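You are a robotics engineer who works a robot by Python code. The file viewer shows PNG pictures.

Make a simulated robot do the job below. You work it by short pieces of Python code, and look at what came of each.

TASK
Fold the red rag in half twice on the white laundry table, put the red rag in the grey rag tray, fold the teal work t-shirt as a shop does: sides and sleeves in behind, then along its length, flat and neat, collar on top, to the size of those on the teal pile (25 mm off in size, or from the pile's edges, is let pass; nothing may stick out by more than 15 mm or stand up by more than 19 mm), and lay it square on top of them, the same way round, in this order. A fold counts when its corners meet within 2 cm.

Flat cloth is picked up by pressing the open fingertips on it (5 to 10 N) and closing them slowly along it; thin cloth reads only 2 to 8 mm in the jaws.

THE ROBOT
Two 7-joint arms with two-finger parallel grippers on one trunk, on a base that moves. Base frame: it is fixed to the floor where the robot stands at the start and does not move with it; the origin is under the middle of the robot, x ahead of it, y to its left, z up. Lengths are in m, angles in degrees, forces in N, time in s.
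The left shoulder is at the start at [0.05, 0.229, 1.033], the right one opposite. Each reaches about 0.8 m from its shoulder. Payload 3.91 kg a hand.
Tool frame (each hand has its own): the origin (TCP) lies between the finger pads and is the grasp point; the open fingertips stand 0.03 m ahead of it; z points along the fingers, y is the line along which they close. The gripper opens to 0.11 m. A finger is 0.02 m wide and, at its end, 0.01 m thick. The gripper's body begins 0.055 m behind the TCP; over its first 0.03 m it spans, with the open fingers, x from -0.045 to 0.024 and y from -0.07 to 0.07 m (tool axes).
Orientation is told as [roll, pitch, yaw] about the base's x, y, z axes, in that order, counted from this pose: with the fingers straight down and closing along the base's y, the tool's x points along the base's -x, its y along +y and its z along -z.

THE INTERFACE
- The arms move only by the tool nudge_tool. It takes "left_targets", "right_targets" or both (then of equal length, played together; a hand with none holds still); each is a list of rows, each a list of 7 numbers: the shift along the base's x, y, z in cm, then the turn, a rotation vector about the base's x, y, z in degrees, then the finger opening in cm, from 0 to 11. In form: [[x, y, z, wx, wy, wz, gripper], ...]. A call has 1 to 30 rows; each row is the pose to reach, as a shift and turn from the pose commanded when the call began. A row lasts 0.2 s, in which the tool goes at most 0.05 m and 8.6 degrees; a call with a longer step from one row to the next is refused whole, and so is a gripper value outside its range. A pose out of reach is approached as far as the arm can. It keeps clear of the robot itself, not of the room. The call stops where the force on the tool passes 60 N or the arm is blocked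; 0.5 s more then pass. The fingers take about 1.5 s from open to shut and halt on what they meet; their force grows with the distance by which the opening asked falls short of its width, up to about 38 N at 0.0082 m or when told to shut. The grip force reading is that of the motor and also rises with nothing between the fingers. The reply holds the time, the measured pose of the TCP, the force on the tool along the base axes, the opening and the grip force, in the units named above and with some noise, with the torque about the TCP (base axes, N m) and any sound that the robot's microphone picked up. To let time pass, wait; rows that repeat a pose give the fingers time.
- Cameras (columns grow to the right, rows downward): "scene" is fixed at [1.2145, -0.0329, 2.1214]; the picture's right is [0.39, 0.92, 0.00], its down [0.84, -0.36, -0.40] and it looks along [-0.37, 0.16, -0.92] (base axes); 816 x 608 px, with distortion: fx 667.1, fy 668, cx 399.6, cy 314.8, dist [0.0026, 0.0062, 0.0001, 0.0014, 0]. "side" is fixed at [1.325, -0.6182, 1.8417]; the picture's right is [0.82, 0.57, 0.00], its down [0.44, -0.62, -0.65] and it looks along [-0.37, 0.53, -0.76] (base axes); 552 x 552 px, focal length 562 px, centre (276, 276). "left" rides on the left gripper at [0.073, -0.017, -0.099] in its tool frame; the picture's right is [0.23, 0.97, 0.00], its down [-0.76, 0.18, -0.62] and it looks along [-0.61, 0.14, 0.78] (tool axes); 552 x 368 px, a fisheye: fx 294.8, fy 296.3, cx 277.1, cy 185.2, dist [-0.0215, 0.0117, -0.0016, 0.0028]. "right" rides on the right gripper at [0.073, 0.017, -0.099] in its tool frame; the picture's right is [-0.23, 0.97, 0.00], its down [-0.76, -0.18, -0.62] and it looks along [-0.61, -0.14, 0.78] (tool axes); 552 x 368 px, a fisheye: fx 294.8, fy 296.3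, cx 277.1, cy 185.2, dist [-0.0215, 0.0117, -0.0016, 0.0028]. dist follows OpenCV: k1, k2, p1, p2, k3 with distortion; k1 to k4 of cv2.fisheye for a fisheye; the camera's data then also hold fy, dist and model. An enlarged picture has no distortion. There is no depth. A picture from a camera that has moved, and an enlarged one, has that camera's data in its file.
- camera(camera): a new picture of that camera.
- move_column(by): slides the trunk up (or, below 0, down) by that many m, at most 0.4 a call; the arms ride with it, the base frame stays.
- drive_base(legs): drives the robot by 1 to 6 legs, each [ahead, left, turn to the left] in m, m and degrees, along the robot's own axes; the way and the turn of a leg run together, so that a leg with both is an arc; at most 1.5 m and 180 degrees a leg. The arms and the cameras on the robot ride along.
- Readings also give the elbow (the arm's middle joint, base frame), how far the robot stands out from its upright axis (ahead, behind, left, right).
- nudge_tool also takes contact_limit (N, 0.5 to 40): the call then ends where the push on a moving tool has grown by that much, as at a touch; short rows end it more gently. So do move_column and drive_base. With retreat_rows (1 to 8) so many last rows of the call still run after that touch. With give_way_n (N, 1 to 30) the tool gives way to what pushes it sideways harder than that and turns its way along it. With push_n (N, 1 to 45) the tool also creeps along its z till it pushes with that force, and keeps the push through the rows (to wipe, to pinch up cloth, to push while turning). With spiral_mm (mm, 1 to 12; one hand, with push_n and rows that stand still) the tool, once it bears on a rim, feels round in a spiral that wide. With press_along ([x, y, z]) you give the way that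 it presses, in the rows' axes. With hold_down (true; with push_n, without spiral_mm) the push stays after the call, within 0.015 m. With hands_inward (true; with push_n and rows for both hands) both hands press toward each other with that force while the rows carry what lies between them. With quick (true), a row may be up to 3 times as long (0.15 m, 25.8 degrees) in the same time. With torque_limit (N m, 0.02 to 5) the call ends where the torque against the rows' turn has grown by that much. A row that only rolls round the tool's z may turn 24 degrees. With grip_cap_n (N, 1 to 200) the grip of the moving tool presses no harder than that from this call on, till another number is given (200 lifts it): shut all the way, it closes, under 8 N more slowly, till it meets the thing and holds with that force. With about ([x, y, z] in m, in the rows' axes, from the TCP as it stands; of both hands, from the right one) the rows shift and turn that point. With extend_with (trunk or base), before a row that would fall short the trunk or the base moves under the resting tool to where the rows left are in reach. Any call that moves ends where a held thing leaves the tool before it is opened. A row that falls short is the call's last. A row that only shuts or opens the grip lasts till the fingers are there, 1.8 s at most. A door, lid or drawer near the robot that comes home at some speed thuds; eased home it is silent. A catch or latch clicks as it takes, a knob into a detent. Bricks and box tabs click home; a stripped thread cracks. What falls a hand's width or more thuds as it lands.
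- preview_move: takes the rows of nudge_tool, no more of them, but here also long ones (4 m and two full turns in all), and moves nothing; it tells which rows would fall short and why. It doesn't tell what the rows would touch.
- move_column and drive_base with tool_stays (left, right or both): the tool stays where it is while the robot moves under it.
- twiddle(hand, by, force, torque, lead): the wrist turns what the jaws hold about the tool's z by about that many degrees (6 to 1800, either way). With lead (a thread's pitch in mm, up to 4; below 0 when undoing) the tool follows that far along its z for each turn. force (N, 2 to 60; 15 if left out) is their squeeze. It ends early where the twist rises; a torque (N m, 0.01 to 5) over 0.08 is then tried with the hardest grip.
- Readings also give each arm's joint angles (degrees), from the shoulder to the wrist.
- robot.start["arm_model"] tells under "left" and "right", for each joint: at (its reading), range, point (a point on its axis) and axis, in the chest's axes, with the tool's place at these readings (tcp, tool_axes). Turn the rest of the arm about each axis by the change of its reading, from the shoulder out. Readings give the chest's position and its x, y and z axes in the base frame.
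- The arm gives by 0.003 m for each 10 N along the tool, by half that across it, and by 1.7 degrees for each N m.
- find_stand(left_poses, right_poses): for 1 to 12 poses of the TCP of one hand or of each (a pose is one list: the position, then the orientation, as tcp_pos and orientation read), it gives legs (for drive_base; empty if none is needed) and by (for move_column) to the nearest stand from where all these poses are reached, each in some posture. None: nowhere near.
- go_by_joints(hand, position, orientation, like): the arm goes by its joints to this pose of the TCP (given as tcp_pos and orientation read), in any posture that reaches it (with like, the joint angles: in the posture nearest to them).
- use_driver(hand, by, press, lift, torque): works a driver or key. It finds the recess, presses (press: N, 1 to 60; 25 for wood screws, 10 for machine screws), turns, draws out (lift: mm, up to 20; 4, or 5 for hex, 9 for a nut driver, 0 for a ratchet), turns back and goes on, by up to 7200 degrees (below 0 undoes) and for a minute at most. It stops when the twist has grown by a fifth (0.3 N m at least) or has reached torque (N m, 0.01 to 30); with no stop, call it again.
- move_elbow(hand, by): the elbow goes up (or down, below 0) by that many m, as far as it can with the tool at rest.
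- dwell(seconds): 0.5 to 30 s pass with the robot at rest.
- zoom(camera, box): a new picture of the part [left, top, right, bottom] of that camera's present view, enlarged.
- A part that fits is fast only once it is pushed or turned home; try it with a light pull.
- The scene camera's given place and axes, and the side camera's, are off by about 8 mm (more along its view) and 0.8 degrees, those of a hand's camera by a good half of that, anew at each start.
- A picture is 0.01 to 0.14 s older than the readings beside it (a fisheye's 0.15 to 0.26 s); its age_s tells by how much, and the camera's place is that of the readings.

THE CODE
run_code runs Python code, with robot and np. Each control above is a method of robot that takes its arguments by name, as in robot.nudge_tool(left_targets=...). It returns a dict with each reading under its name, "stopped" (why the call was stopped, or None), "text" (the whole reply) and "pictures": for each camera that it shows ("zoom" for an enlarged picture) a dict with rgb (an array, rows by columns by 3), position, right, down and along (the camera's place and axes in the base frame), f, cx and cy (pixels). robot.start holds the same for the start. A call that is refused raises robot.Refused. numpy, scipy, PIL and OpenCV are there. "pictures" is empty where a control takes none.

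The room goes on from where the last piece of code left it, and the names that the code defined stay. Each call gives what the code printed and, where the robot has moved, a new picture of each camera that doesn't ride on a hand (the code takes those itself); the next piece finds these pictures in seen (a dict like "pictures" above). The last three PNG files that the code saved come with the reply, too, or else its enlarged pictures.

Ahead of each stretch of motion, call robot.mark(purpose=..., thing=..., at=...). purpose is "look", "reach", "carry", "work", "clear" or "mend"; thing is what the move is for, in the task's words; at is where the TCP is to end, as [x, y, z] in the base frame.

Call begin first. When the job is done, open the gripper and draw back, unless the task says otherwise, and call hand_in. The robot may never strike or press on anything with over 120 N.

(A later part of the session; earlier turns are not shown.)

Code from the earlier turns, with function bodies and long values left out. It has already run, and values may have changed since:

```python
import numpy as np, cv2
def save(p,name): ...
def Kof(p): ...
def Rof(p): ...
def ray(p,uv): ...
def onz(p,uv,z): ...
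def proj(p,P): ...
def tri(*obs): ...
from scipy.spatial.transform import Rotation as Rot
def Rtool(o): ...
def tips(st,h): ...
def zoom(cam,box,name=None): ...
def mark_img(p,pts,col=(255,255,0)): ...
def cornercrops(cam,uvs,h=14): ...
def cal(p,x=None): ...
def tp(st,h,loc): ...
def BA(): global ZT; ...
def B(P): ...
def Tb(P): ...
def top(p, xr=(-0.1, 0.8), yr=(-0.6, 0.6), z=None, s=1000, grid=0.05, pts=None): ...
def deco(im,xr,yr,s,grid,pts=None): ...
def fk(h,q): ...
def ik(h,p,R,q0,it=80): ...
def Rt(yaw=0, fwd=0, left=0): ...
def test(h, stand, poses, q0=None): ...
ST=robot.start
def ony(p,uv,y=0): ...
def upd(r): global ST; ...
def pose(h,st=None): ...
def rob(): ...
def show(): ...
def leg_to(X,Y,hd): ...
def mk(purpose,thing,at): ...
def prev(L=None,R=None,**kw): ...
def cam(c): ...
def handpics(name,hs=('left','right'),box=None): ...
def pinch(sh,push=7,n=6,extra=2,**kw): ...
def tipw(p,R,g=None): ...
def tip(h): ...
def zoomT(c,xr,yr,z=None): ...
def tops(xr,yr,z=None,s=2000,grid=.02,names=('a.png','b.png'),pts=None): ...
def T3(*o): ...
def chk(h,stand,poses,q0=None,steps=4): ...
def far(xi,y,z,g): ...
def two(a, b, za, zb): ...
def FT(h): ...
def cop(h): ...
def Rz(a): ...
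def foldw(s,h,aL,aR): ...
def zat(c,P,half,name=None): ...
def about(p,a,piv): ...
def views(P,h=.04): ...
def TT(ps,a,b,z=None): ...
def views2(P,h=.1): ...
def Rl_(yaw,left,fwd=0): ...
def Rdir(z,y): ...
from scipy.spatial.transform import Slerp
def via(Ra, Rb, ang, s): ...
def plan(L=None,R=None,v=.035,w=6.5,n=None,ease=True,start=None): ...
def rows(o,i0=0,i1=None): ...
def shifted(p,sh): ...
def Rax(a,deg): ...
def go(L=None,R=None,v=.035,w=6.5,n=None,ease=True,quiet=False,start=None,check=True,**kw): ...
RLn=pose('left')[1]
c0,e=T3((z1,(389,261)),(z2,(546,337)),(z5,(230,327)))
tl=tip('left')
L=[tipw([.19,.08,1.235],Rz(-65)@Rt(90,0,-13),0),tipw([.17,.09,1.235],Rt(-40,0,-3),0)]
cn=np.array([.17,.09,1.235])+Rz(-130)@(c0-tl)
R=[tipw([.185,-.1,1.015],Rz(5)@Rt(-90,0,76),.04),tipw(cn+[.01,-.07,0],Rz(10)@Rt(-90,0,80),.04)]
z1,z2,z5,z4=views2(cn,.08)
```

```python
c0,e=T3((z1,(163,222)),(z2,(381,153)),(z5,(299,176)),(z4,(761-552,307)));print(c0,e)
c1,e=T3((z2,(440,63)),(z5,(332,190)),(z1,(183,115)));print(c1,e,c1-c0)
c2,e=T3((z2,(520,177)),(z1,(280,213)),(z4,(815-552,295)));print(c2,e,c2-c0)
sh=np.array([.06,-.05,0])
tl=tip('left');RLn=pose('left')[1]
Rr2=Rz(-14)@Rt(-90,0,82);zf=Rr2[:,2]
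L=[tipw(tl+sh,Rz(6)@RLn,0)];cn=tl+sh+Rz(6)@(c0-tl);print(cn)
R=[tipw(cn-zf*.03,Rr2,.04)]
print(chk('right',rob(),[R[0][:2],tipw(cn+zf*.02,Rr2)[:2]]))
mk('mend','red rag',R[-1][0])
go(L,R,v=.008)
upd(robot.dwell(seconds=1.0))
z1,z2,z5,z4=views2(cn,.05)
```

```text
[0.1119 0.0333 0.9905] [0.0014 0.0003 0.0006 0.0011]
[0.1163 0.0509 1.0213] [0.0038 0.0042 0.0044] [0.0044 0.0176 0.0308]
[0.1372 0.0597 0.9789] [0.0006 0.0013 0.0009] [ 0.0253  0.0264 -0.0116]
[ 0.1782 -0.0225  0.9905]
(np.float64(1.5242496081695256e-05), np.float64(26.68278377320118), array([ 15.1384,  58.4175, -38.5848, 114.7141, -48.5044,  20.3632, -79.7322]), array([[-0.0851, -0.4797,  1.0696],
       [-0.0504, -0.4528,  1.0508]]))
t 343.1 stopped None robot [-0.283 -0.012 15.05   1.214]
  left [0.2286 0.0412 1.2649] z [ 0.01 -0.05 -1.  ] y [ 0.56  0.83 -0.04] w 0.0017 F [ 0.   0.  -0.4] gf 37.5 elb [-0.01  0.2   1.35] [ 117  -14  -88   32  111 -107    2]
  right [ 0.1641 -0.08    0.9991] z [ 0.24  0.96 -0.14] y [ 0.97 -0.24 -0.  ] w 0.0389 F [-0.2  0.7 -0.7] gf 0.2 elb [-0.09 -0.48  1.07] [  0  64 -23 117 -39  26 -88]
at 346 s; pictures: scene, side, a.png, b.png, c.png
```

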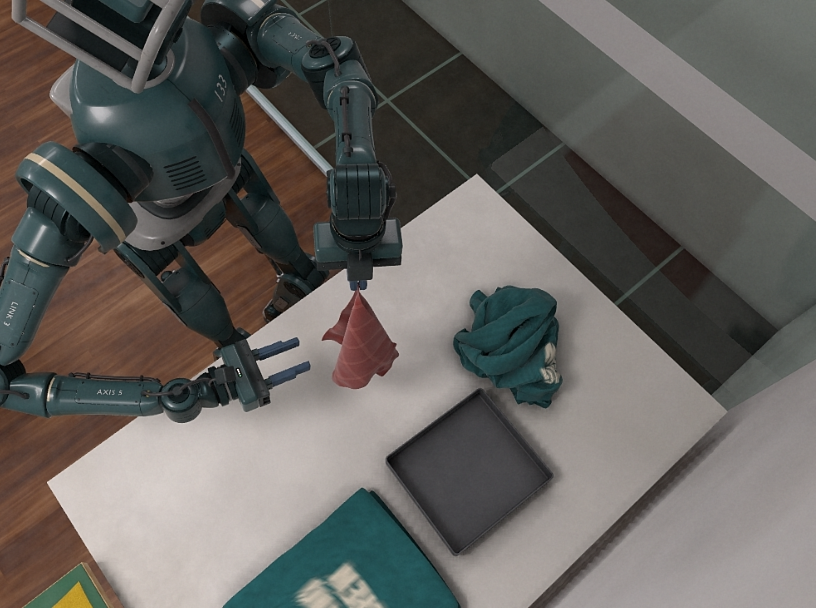

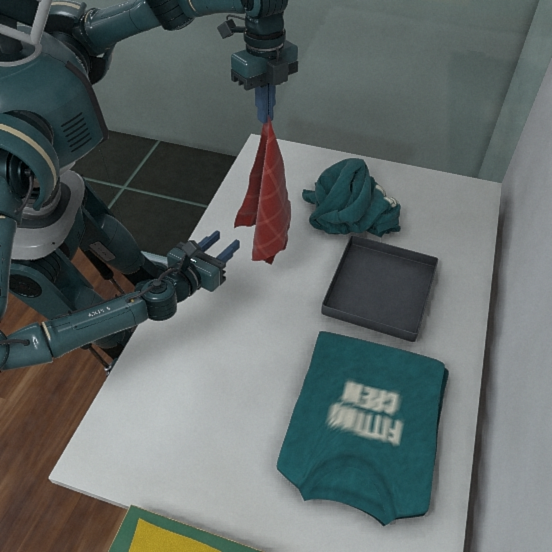

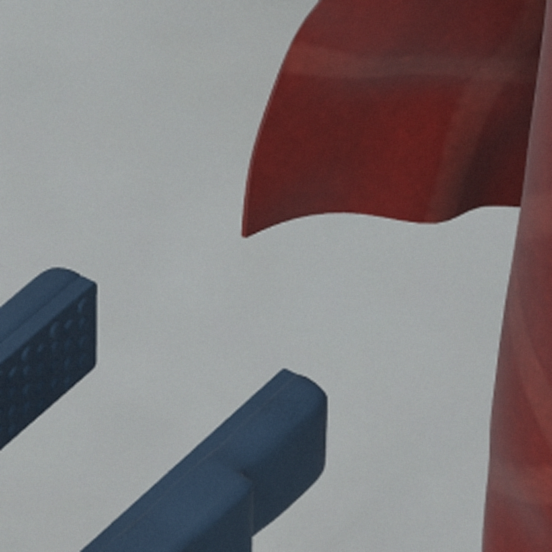

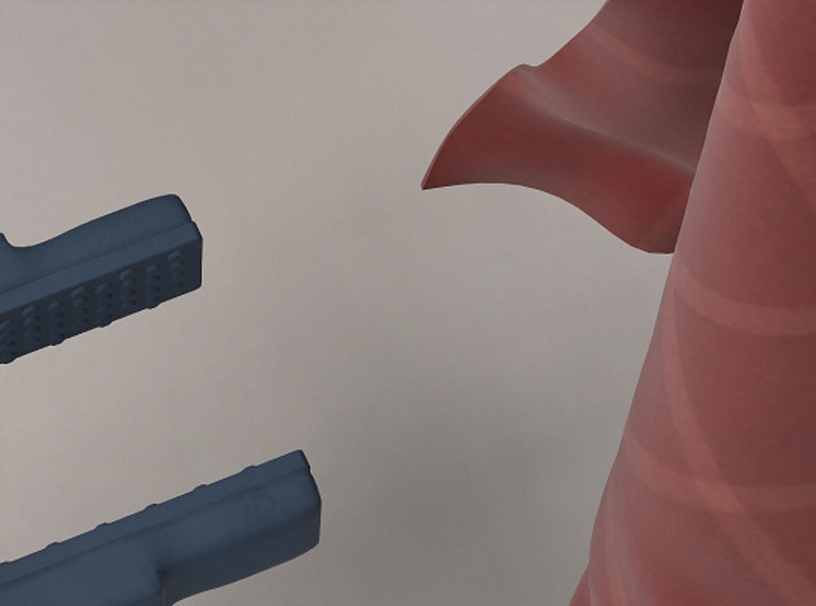

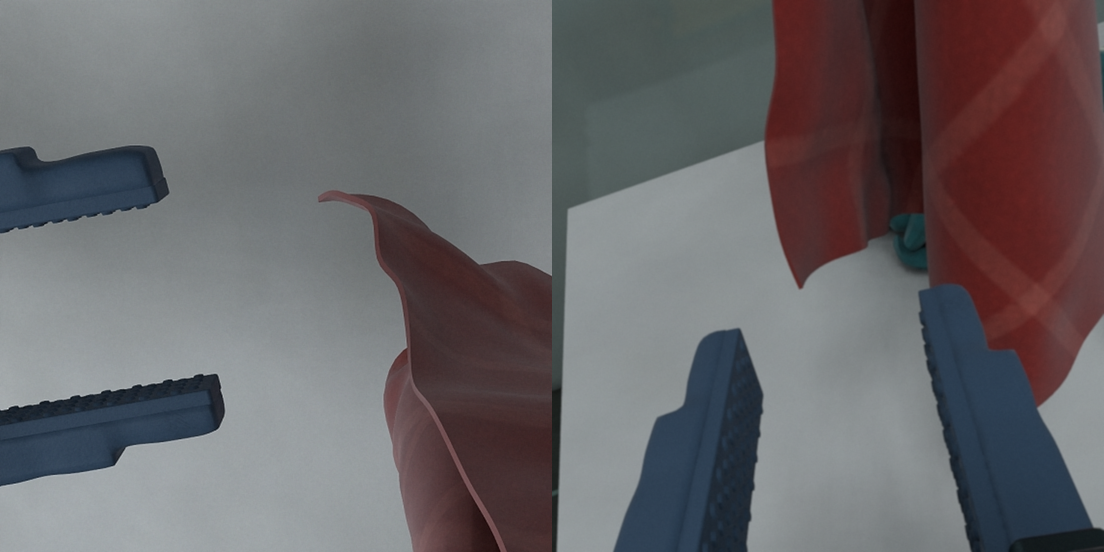

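```python
c0,e=T3((z1,(243,236)),(z2,(424,189)),(z5,(320,200)),(z4,(801-552,288)));print(c0,e)
g=c0+zf*.018+np.array([0,0,.008])+Rr2[:,1]*.001
mk('mend','red rag',g)
go(None,[tipw(g-zf*.024,Rr2,.03),tipw(g,Rr2,.022)],v=.015,quiet=True)
go(None,[tipw(g,Rr2,0)],n=3)
z1,z2,z5,z4=views2(g,.04)
```

```text
[ 0.1681 -0.0107  0.9885] [0.0018 0.0052 0.0003 0.0053]
t 348.7 stopped None robot [-0.283 -0.012 15.05   1.214]
  left [0.2286 0.0414 1.2649] z [ 0.01 -0.05 -1.  ] y [ 0.56  0.83 -0.04] w 0.0017 F [ 0.1 -0.  -0.6] gf 38.0 elb [-0.01  0.2   1.35] [ 117  -14  -88   32  111 -107    2]
  right [ 0.1657 -0.0226  0.998 ] z [ 0.24  0.96 -0.14] y [ 0.97 -0.24  0.  ] w 0.002 F [-0.3  0.5 -0.6] gf 31.6 elb [-0.05 -0.45  1.06] [ 16  59 -41 118 -51  17 -77]
at 349 s; pictures: scene, side, a.png, b.png, c.png
```

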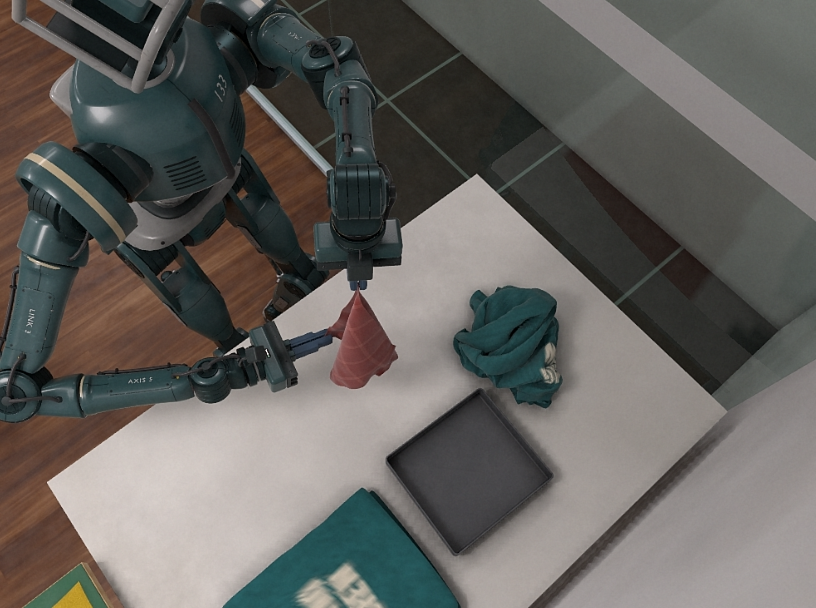

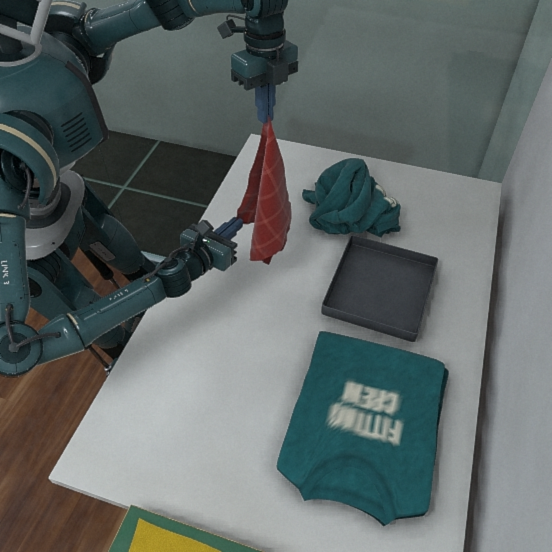

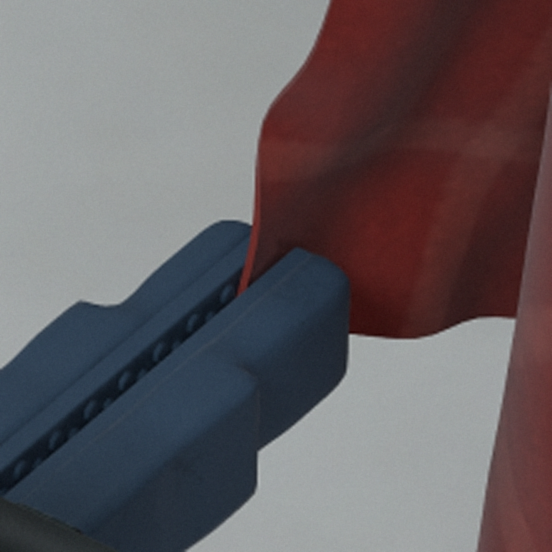

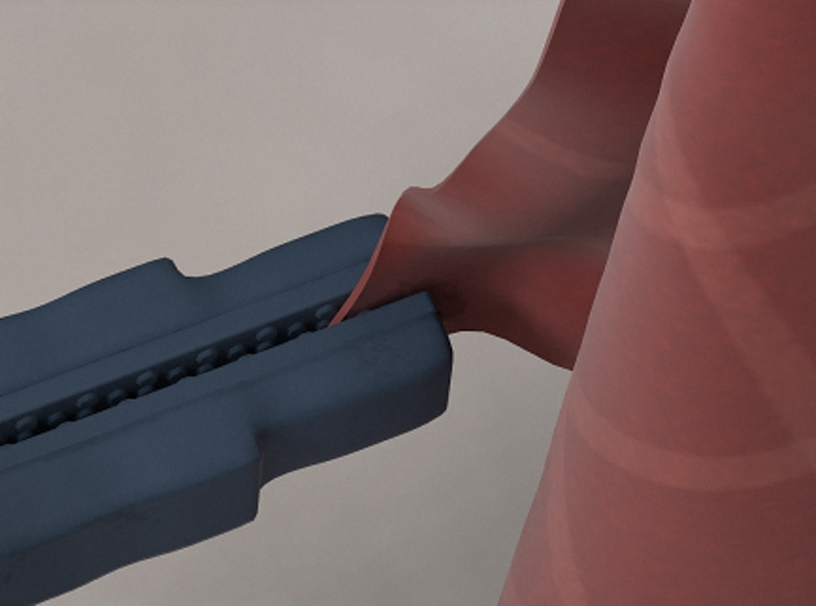

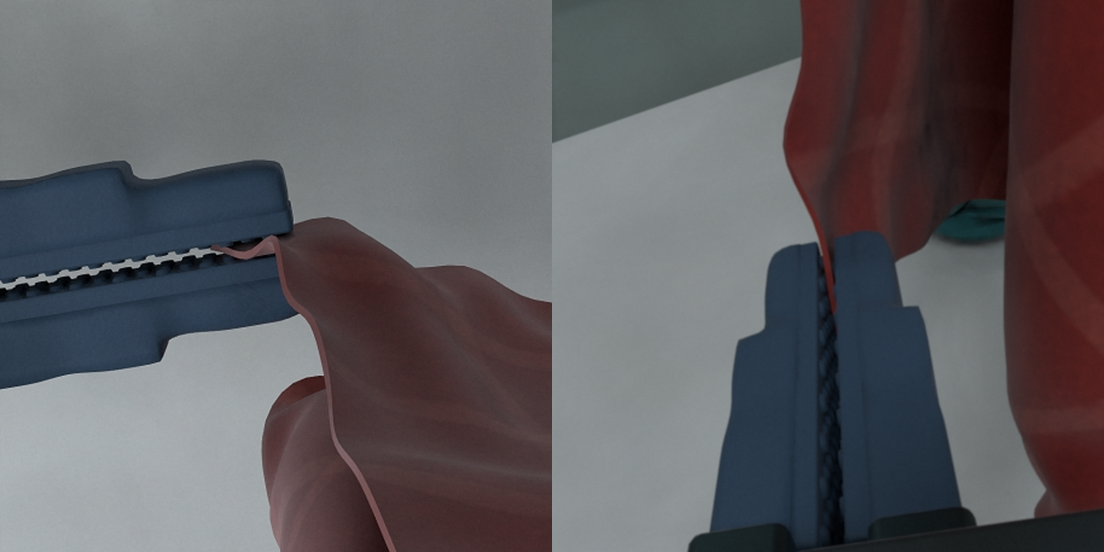

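```python
RLh=Rt(90,0,-45);RRh=Rt(-90,0,18)
ctr=np.array([.163,.025,1.135]);Q=Rz(15)
tl=tip('left');tr=tip('right');c_0=(tl+tr)/2;d0=tl-tr;print(np.linalg.norm(d0))
d1=Q@np.array([0,.254,.004]);L=[];R=[]
RLn=pose('left')[1];RRn=pose('right')[1]
for s in (.25,.5,.75,1):
    d=d0+(d1-d0)*s;d*=(.24 if s<1 else .254)/np.linalg.norm(d);c=c_0+(ctr-c_0)*s
    L.append(tipw(c+d/2,Slerp([0,1],Rot.from_matrix([RLn,Q@RLh]))(s).as_matrix(),0))
    R.append(tipw(c-d/2,Slerp([0,1],Rot.from_matrix([RRn,Q@RRh]))(s).as_matrix(),0))
mk('mend','red rag',L[-1][0])
go(L,R,w=7.5)
z1,z2,z5,z4=views2([.16,.025,1.0],.2)
```

```text
0.24972638090866398
t 353.9 stopped None robot [-0.283 -0.012 15.05   1.212]
  left [0.1256 0.1679 1.1586] z [ 0.18 -0.68 -0.71] y [-0.97 -0.26  0.  ] w 0.0017 F [ 0.3 -1.4 -0.3] gf 38.2 elb [-0.14  0.49  1.28] [107  48 -97 106 130 -56 140]
  right [ 0.199  -0.1064  1.162 ] z [-0.07  0.3  -0.95] y [0.97 0.25 0.  ] w 0.0017 F [-0.7  1.7 -0.4] gf 31.1 elb [ 0.08 -0.4   1.21] [ 86  53 -60 103 -75 102 -36]
at 356 s; pictures: scene, side, a.png, b.png, c.png
```

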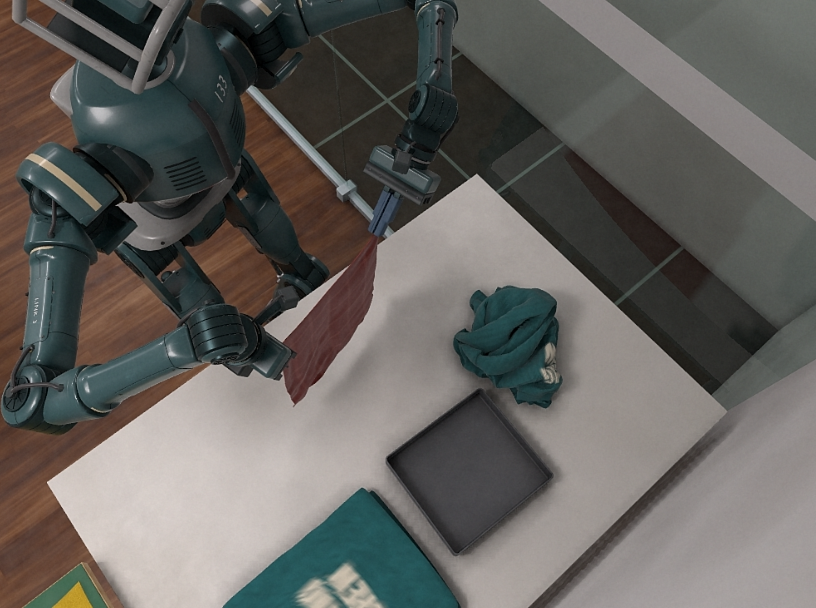

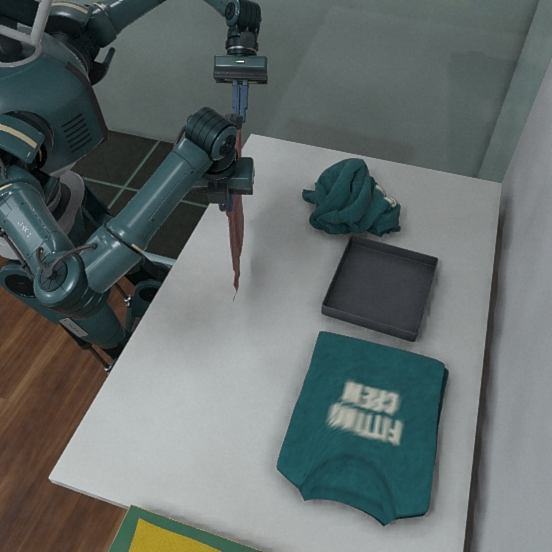

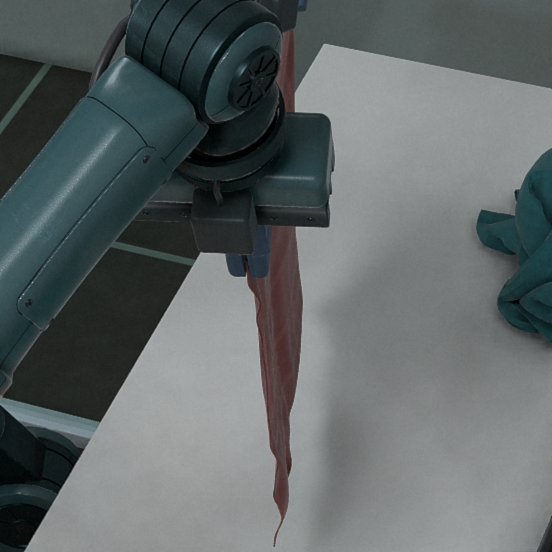

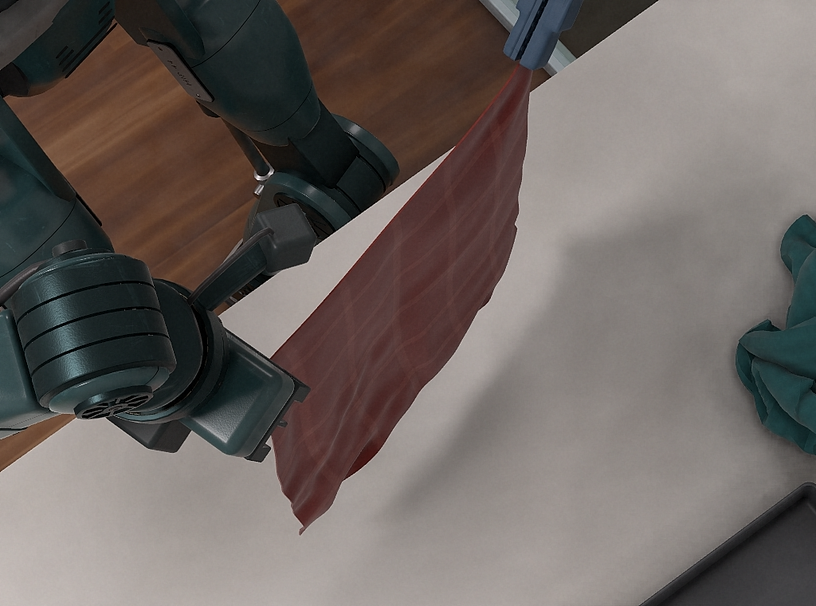

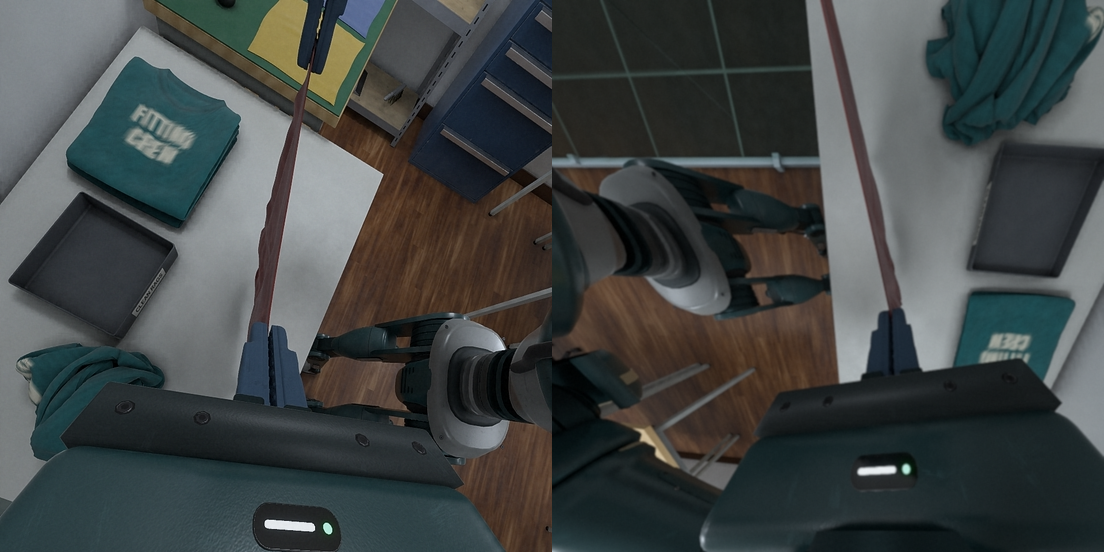

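```python
mk('mend','red rag',[-.045,.03,1.05])
r=upd(robot.drive_base(legs=[leg_to(-.485,-.01,0)]));show()
print(tip('left'),tip('right'))
z1=zat('side',(tip('left')+tip('right'))/2-[0,0,.15],.2);save(z1['rgb'],'a.png')
```

```text
t 357.5 stopped None robot [-0.484 -0.007 -0.35   1.212]
  left [-0.0445  0.0584  1.1585] z [-0.   -0.71 -0.71] y [-1. -0.  0.] w 0.0017 F [-0.1 -1.2 -0.2] gf 38.2 elb [-0.22  0.44  1.28] [107  48 -97 106 130 -55 140]
  right [-0.0446 -0.225   1.1623] z [ 0.01  0.31 -0.95] y [ 1. -0.  0.] w 0.0017 F [-0.2  1.8 -0.5] gf 31.9 elb [-0.23 -0.47  1.21] [ 86  53 -60 103 -75 102 -36]
[-0.0446  0.0372  1.1373] [-0.0444 -0.2158  1.1337]
at 358 s; pictures: scene, side, a.png
```

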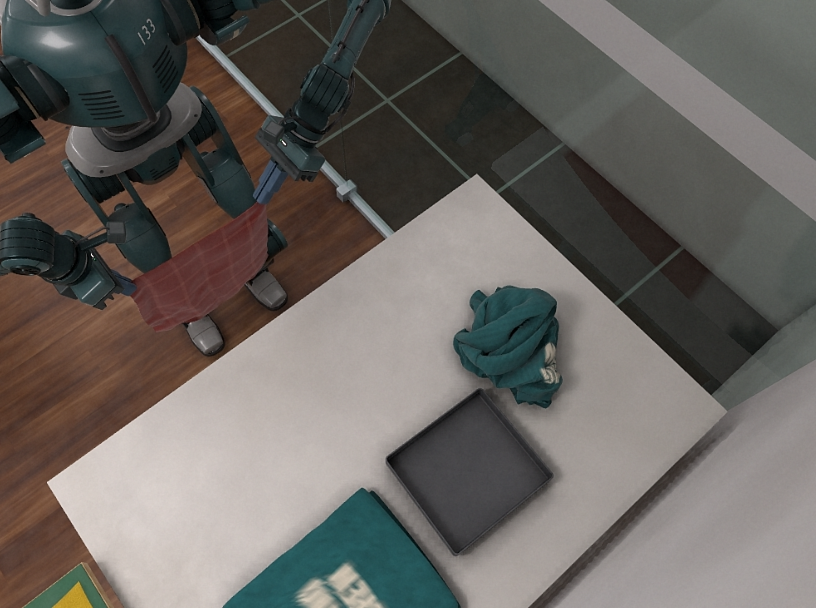

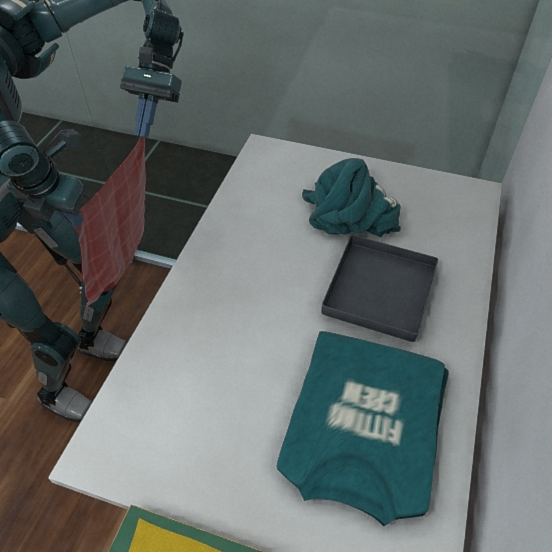

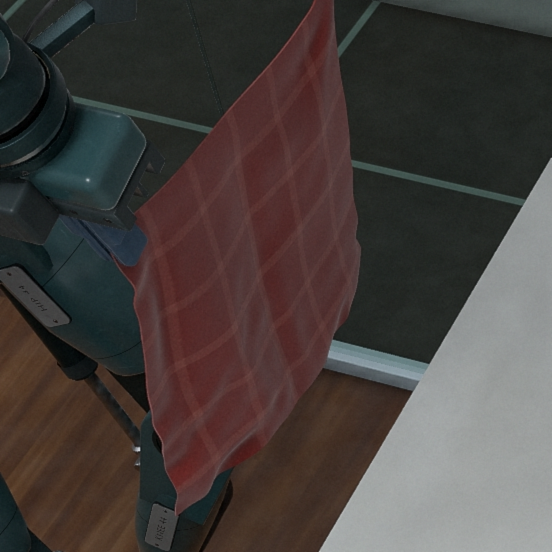

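```python
mk('work','red rag',[.135,-.09,.98])
r=upd(robot.move_column(by=-.11))
Yc=-.089
def pair(x,z,sk,RL_,RR_,w=.2505,yc=None):
    yc=Yc if yc is None else yc;Q=Rz(sk);d=Q@np.array([0,w/2,.002]);c=np.array([x,yc,z])
    return tipw(c+d,Q@RL_,0),tipw(c-d,Q@RR_,0)
W=[pair(x,z,sk,Rax([0,-1,0],r_)@RLh,Rax([0,-1,0],r_)@RRh) for x,z,sk,r_ in [(.005,1.005,-1,0),(.06,.98,-3,-6),(.105,.962,-4,-8),(.13,.955,-4.5,-2)]]
go([w[0] for w in W],[w[1] for w in W],v=.016)
ps=tops((-0.08,0.22),(-0.28,0.10),s=2200)
```

```text
t 363.8 stopped None robot [-0.484 -0.007 -0.25   1.101]
  left [0.1421 0.0573 0.9776] z [-0.08 -0.7  -0.71] y [-1.    0.08  0.04] w 0.0017 F [-0.4 -0.3 -0.3] gf 38.2 elb [-0.13  0.28  1.11] [ 92  15 -93  37 137 -80 104]
  right [ 0.1208 -0.2232  0.9808] z [-0.01  0.31 -0.95] y [ 1.   -0.08 -0.03] w 0.0017 F [-0.1  0.7 -0.1] gf 31.9 elb [-0.16 -0.37  1.09] [ 86  29 -68  54 -88  98 -60]
at 364 s; pictures: scene, side, a.png, b.png
```

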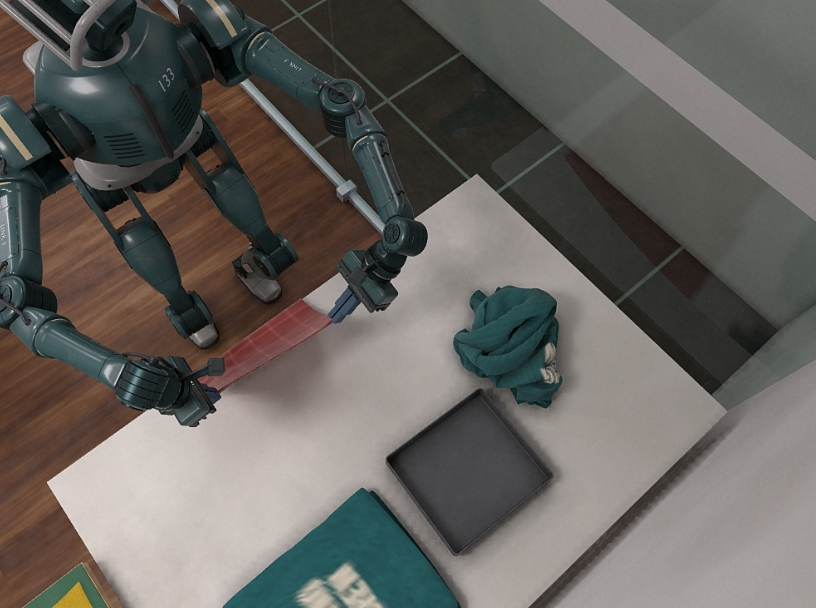

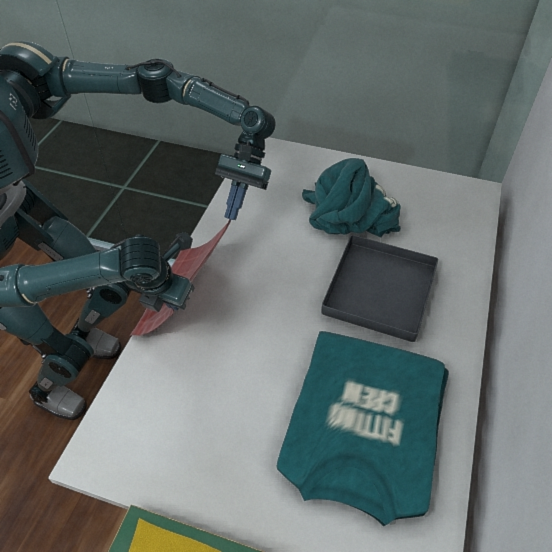

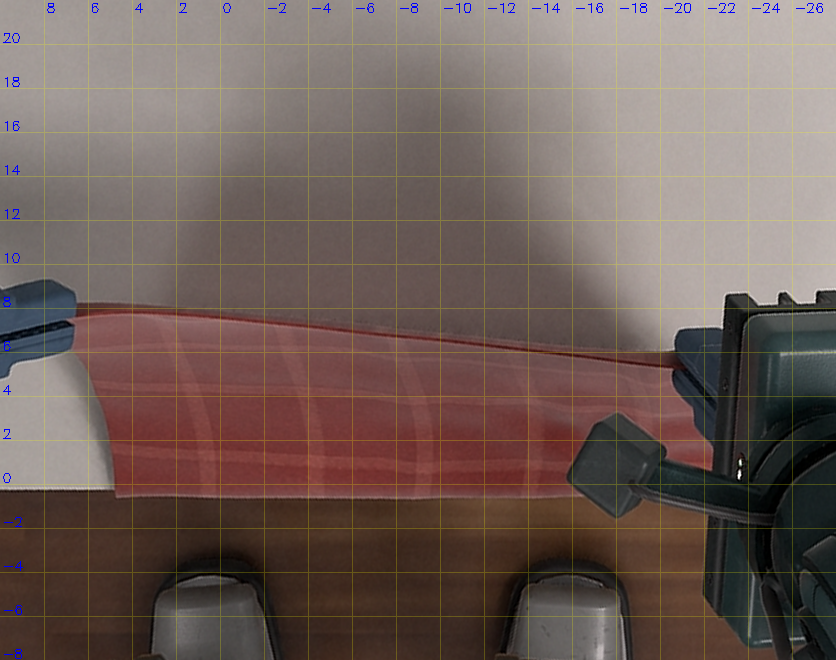

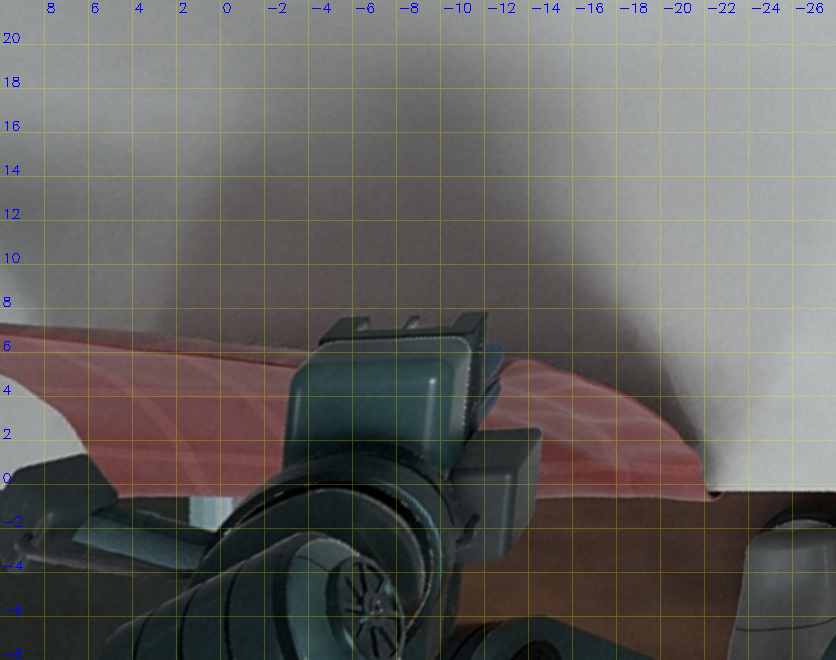

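```python
W=[pair(x,z,sk,Rax([0,-1,0],r_)@RLh,Rax([0,-1,0],r_)@RRh) for x,z,sk,r_ in [(.155,.975,-4.5,3),(.172,.985,-4.5,8),(.172,.955,-4.5,10),(.16,.94,-4.5,14)]]
mk('work','red rag',[.16,-.09,.96])
go([w[0] for w in W],[w[1] for w in W],v=.012)
ps=tops((-0.08,0.22),(-0.28,0.10),s=2200)
z5=zat('left',[.02,-.09,.80],.16);z4=zat('right',[.02,-.09,.80],.16);save(np.hstack([z5['rgb'],z4['rgb']]),'c.png')
```

```text
t 367.3 stopped None robot [-0.484 -0.007 -0.25   1.103]
  left [0.1671 0.0581 0.9632] z [ 0.11 -0.72 -0.69] y [-0.97  0.08 -0.24] w 0.0017 F [-0.2 -0.4 -0.4] gf 37.3 elb [-0.13  0.3   1.1 ] [ 90  19 -92  44 133 -65  94]
  right [ 0.1437 -0.2225  0.9667] z [ 0.25  0.29 -0.92] y [ 0.97 -0.07  0.24] w 0.0017 F [-0.1  1.1 -0.2] gf 32.1 elb [-0.17 -0.4   1.08] [ 82  35 -68  66 -95  82 -59]
at 368 s; pictures: scene, side, a.png, b.png, c.png
```

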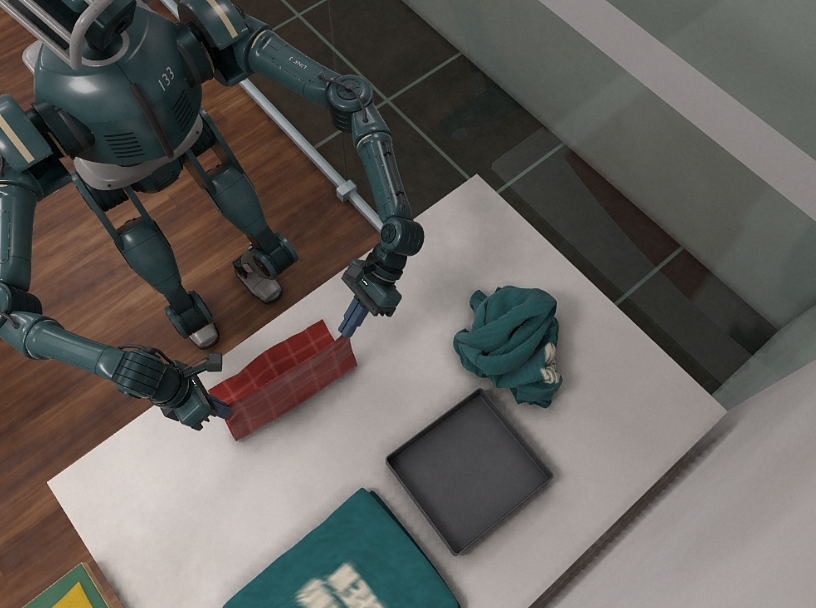

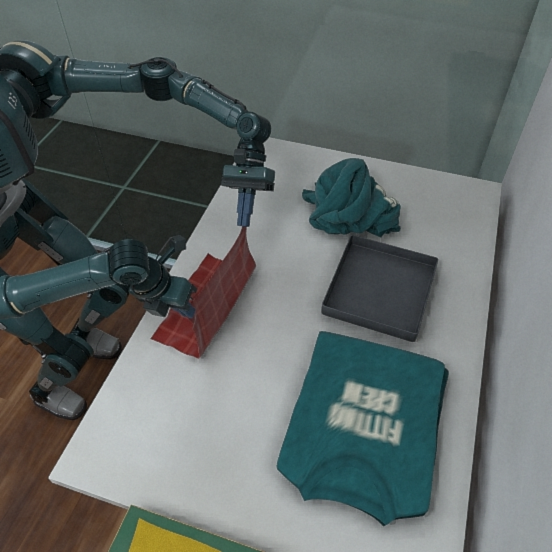

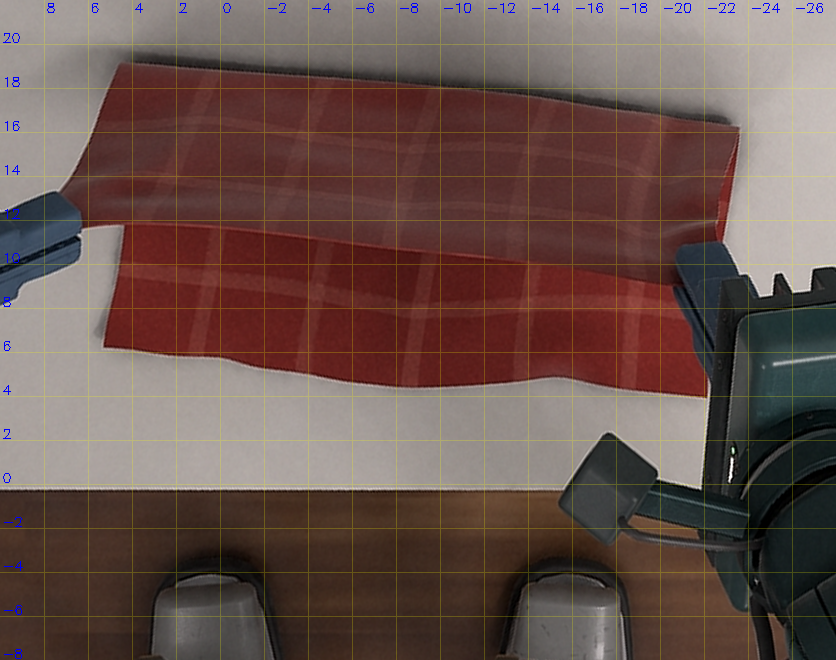

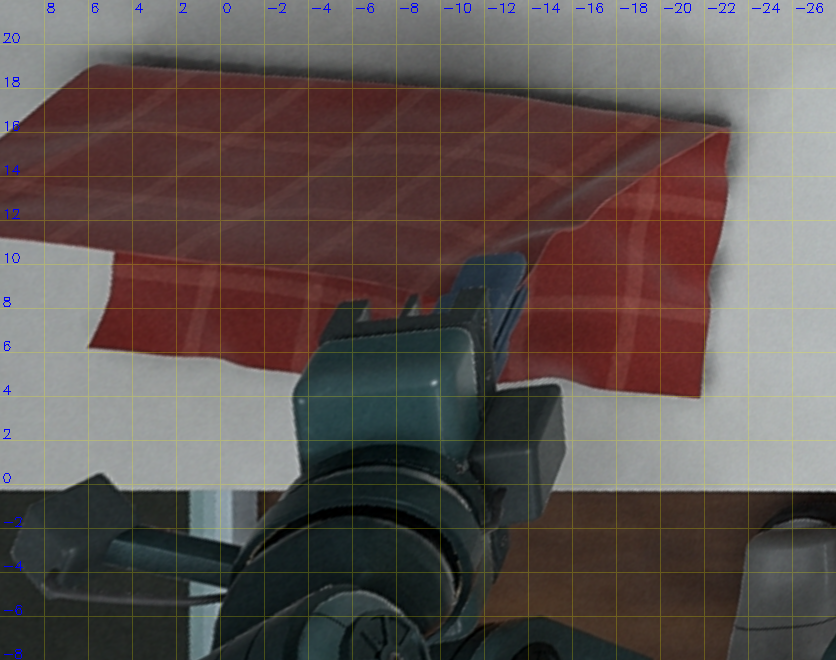

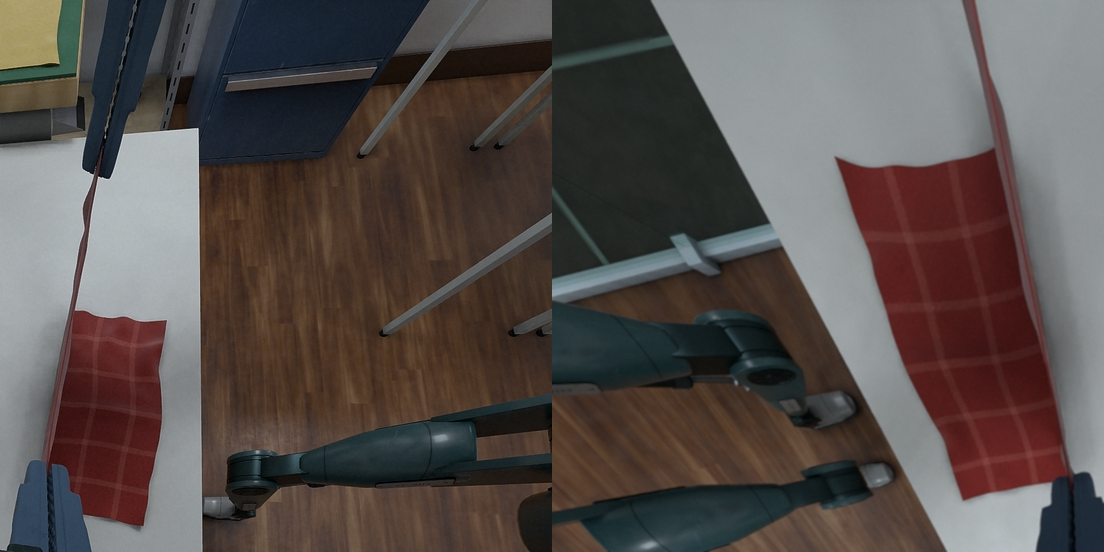

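```python
def hull(h,w=0.):
    P=[[x,y,z] for x in np.linspace(-.045,.024,4) for y in np.linspace(-.07,.07,8) for z in (-.055,-.07,-.09)]
    P+=[[.045*np.cos(a),.045*np.sin(a),z] for a in np.linspace(0,2*np.pi,12,endpoint=False) for z in (-.11,-.14,-.17,-.2,-.235)]
    s=-1 if h=='left' else 1
    P+=[[.073+a,s*.017+b,-.099+c] for a in (-.022,.022) for b in (-.02,.02) for c in (-.028,.015)]
    Fg=[[x,sg*(w/2+t),z] for x in (-.01,.01) for sg in (-1,1) for t,z in ((0,.03),(.01,.03),(.012,.01),(.016,0),(.018,-.03),(.02,-.055))]
    return np.array(P),np.array(Fg)
BOX={'table':((0,.745),(-.556,.56),(.0,ZT)),'pile':((.399,.675),(-.46,-.10),(.79,.832)),'wall':((.775,2),(-2,2),(0,2.5)),'glass':((-2,2),(.58,2),(0,2.5)),'cart':((.18,.9),(-1.3,-.567),(0,.845))}
TRAY=np.array([(0.400,0.195),(0.387,-0.039),(0.600,-0.049),(0.614,0.184)])
def sdbox(P,b):
    lo=np.array([x[0] for x in b]);hi=np.array([x[1] for x in b]);d=np.maximum(lo-P,P-hi)
    return np.linalg.norm(np.maximum(d,0),axis=1)+np.minimum(d.max(1),0)
def sdtray(P):
    o=[]
    for a,b in zip(TRAY,np.roll(TRAY,1,0)):
        t=np.clip((P[:,:2]-a)@(b-a)/((b-a)@(b-a)),0,1);dh=np.linalg.norm(P[:,:2]-a-t[:,None]*(b-a),axis=1)-.003
        o.append(np.hypot(np.maximum(dh,0),np.maximum(P[:,2]-.834,0)))
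    return np.min(o,0)
def clr(L=None,R=None,**kw):
    o=plan(L,R,**kw);res={}
    for h,x in o.items():
        r0=pose(h)[1];m={}
        for k in x:
            Rm=Rot.from_rotvec(k[3:6]).as_matrix()@r0
            for nm,P in zip(('body','fing'),hull(h,k[6])):
                if nm=='fing': P=np.vstack([P]+[P[i::6]*(1-t)+P[i+1::6]*t for i in range(1,5) for t in (.33,.66)])
                W_=P@Rm.T+k[:3]
                for n_,b in BOX.items(): m[nm+'-'+n_]=min(m.get(nm+'-'+n_,9),sdbox(W_,b).min())
                m[nm+'-tray']=min(m.get(nm+'-tray',9),sdtray(W_).min())
        res[h]={k:round(float(v),3) for k,v in m.items() if v<.04}
    print('clear',res);return res
W=[pair(x,z,sk,Rax([0,-1,0],r_)@RLh,Rax([0,-1,0],r_)@RRh) for x,z,sk,r_ in [(.135,.918,-5,30),(.10,.885,-5,48),(.068,.852,-5,60)]]
L=[w[0] for w in W];R=[w[1] for w in W];clr(L,R)
mk('work','red rag',[.05,-.09,.86])
go(L,R,v=.014)
ps=tops((-0.08,0.22),(-0.28,0.10),s=2200)
z5=zat('left',[.07,.0,.81],.09);z4=zat('right',[.05,-.19,.81],.09);save(np.hstack([z5['rgb'],z4['rgb']]),'c.png')
```

```text
clear {'left': {'body-table': 0.01}, 'right': {}}
t 370.7 stopped None robot [-0.484 -0.007 -0.25   1.103]
  left [0.0629 0.0578 0.8643] z [ 0.55 -0.76 -0.35] y [-0.5   0.05 -0.87] w 0.0017 F [-0.2 -0.7 -0.5] gf 37.9 elb [-0.19  0.41  1.09] [  89   41 -121   98  108   12   90]
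  right [ 0.0316 -0.2215  0.8634] z [ 0.85  0.23 -0.47] y [ 0.5  -0.05  0.87] w 0.0017 F [ 0.2  1.9 -0.3] gf 31.7 elb [-0.35 -0.47  0.92] [  21   51  -38  120 -164   48  -36]
at 371 s; pictures: scene, side, a.png, b.png, c.png
```

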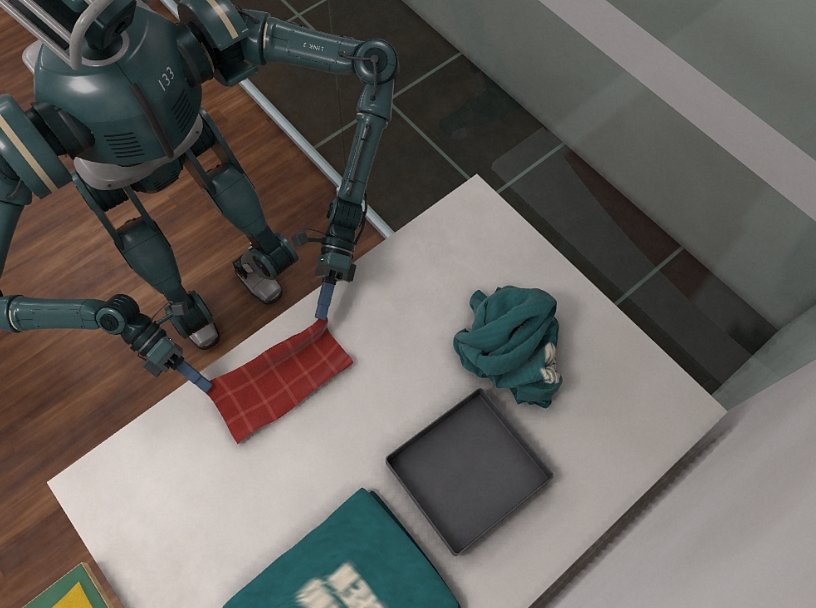

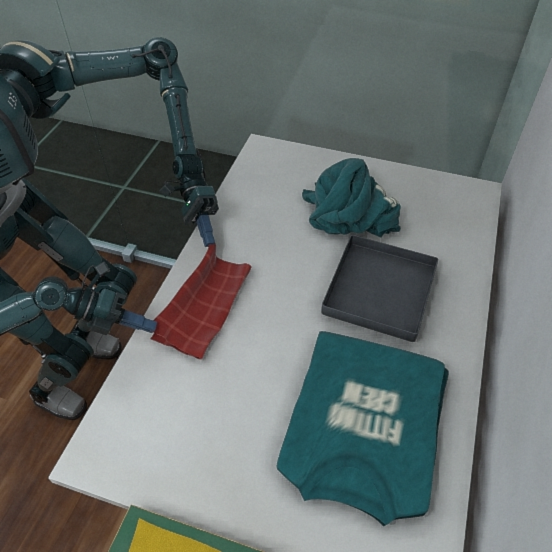

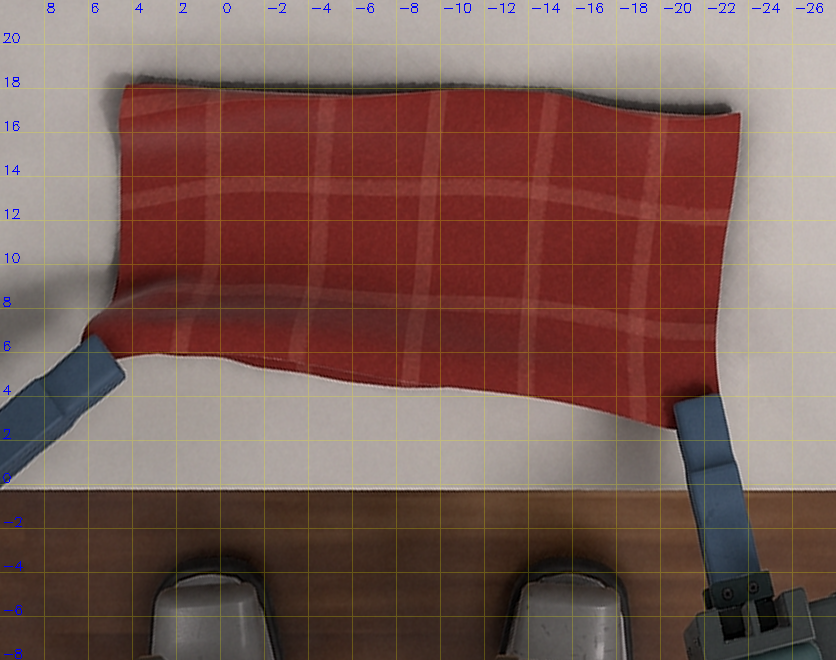

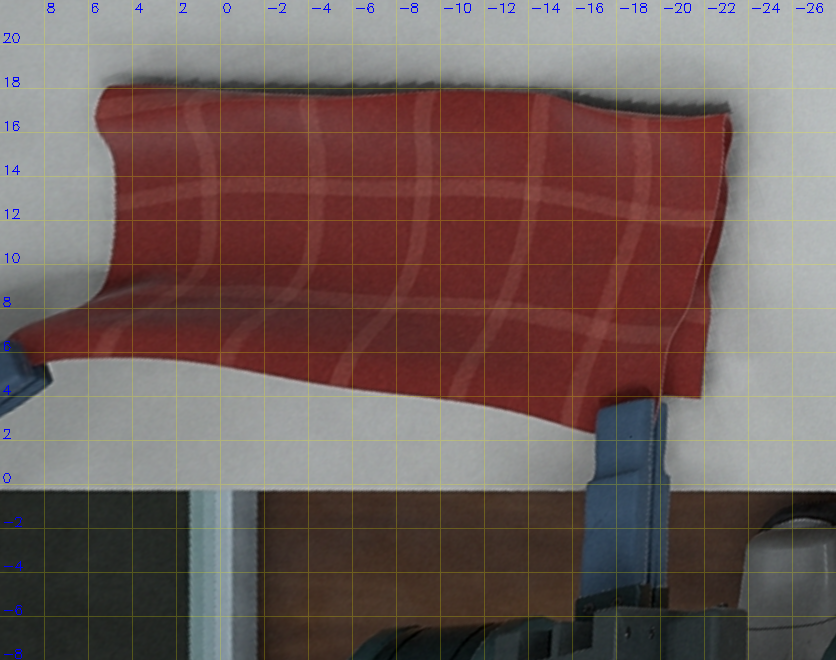

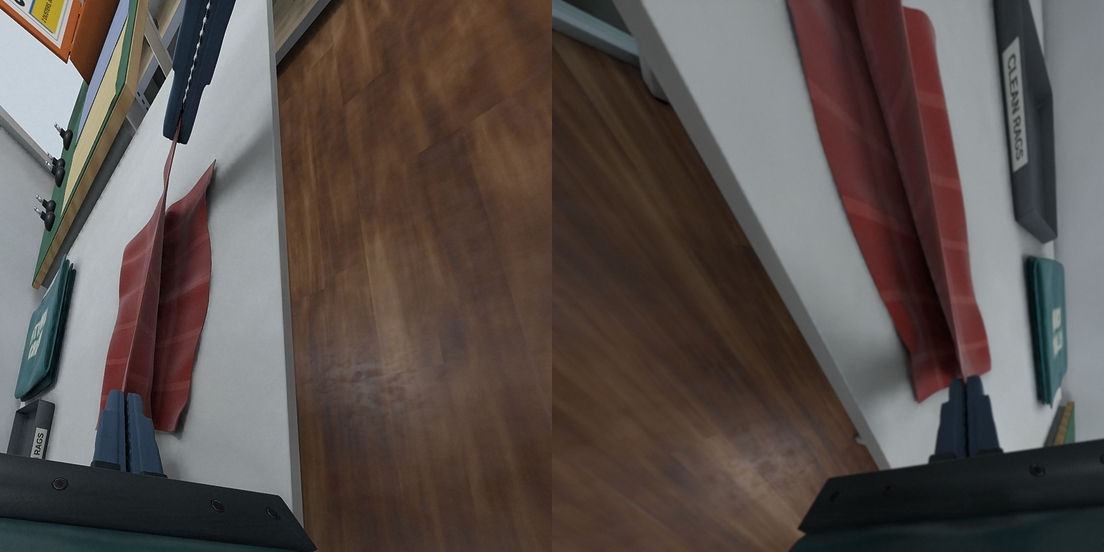

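```python
def pair2(xl,zl,xr,zr,r_,sk=-5,yl=.039,yr=-.2135):
    return tipw([xl,yl,zl],Rz(sk)@Rax([0,-1,0],r_)@RLh,0),tipw([xr,yr,zr],Rz(sk)@Rax([0,-1,0],r_)@RRh,0)
W=[pair2(.115,.895,.10,.895,48,yl=.038,yr=-.213),pair2(.17,.935,.155,.935,28,yl=.038,yr=-.213),pair2(.205,.935,.185,.938,22,yl=.0375,yr=-.2125),pair2(.205,.92,.183,.926,22,yl=.0375,yr=-.2125)]
mk('work','red rag',[.19,-.09,.95])
go([w[0] for w in W],[w[1] for w in W],v=.014)
ps=tops((-0.02,0.26),(-0.28,0.10),s=2200)
```

```text
t 374.7 stopped None robot [-0.484 -0.007 -0.25   1.102]
  left [0.1987 0.0593 0.9397] z [ 0.21 -0.73 -0.65] y [-0.92  0.07 -0.38] w 0.0017 F [-0.2 -0.4 -0.4] gf 38.2 elb [-0.13  0.28  1.08] [ 85  15 -85  35 128 -62  84]
  right [ 0.171  -0.2209  0.9528] z [ 0.38  0.28 -0.88] y [ 0.92 -0.08  0.37] w 0.0017 F [-0.2  1.  -0.4] gf 31.4 elb [-0.17 -0.37  1.02] [  70   28  -44   65 -118   85  -64]
at 375 s; pictures: scene, side, a.png, b.png
```

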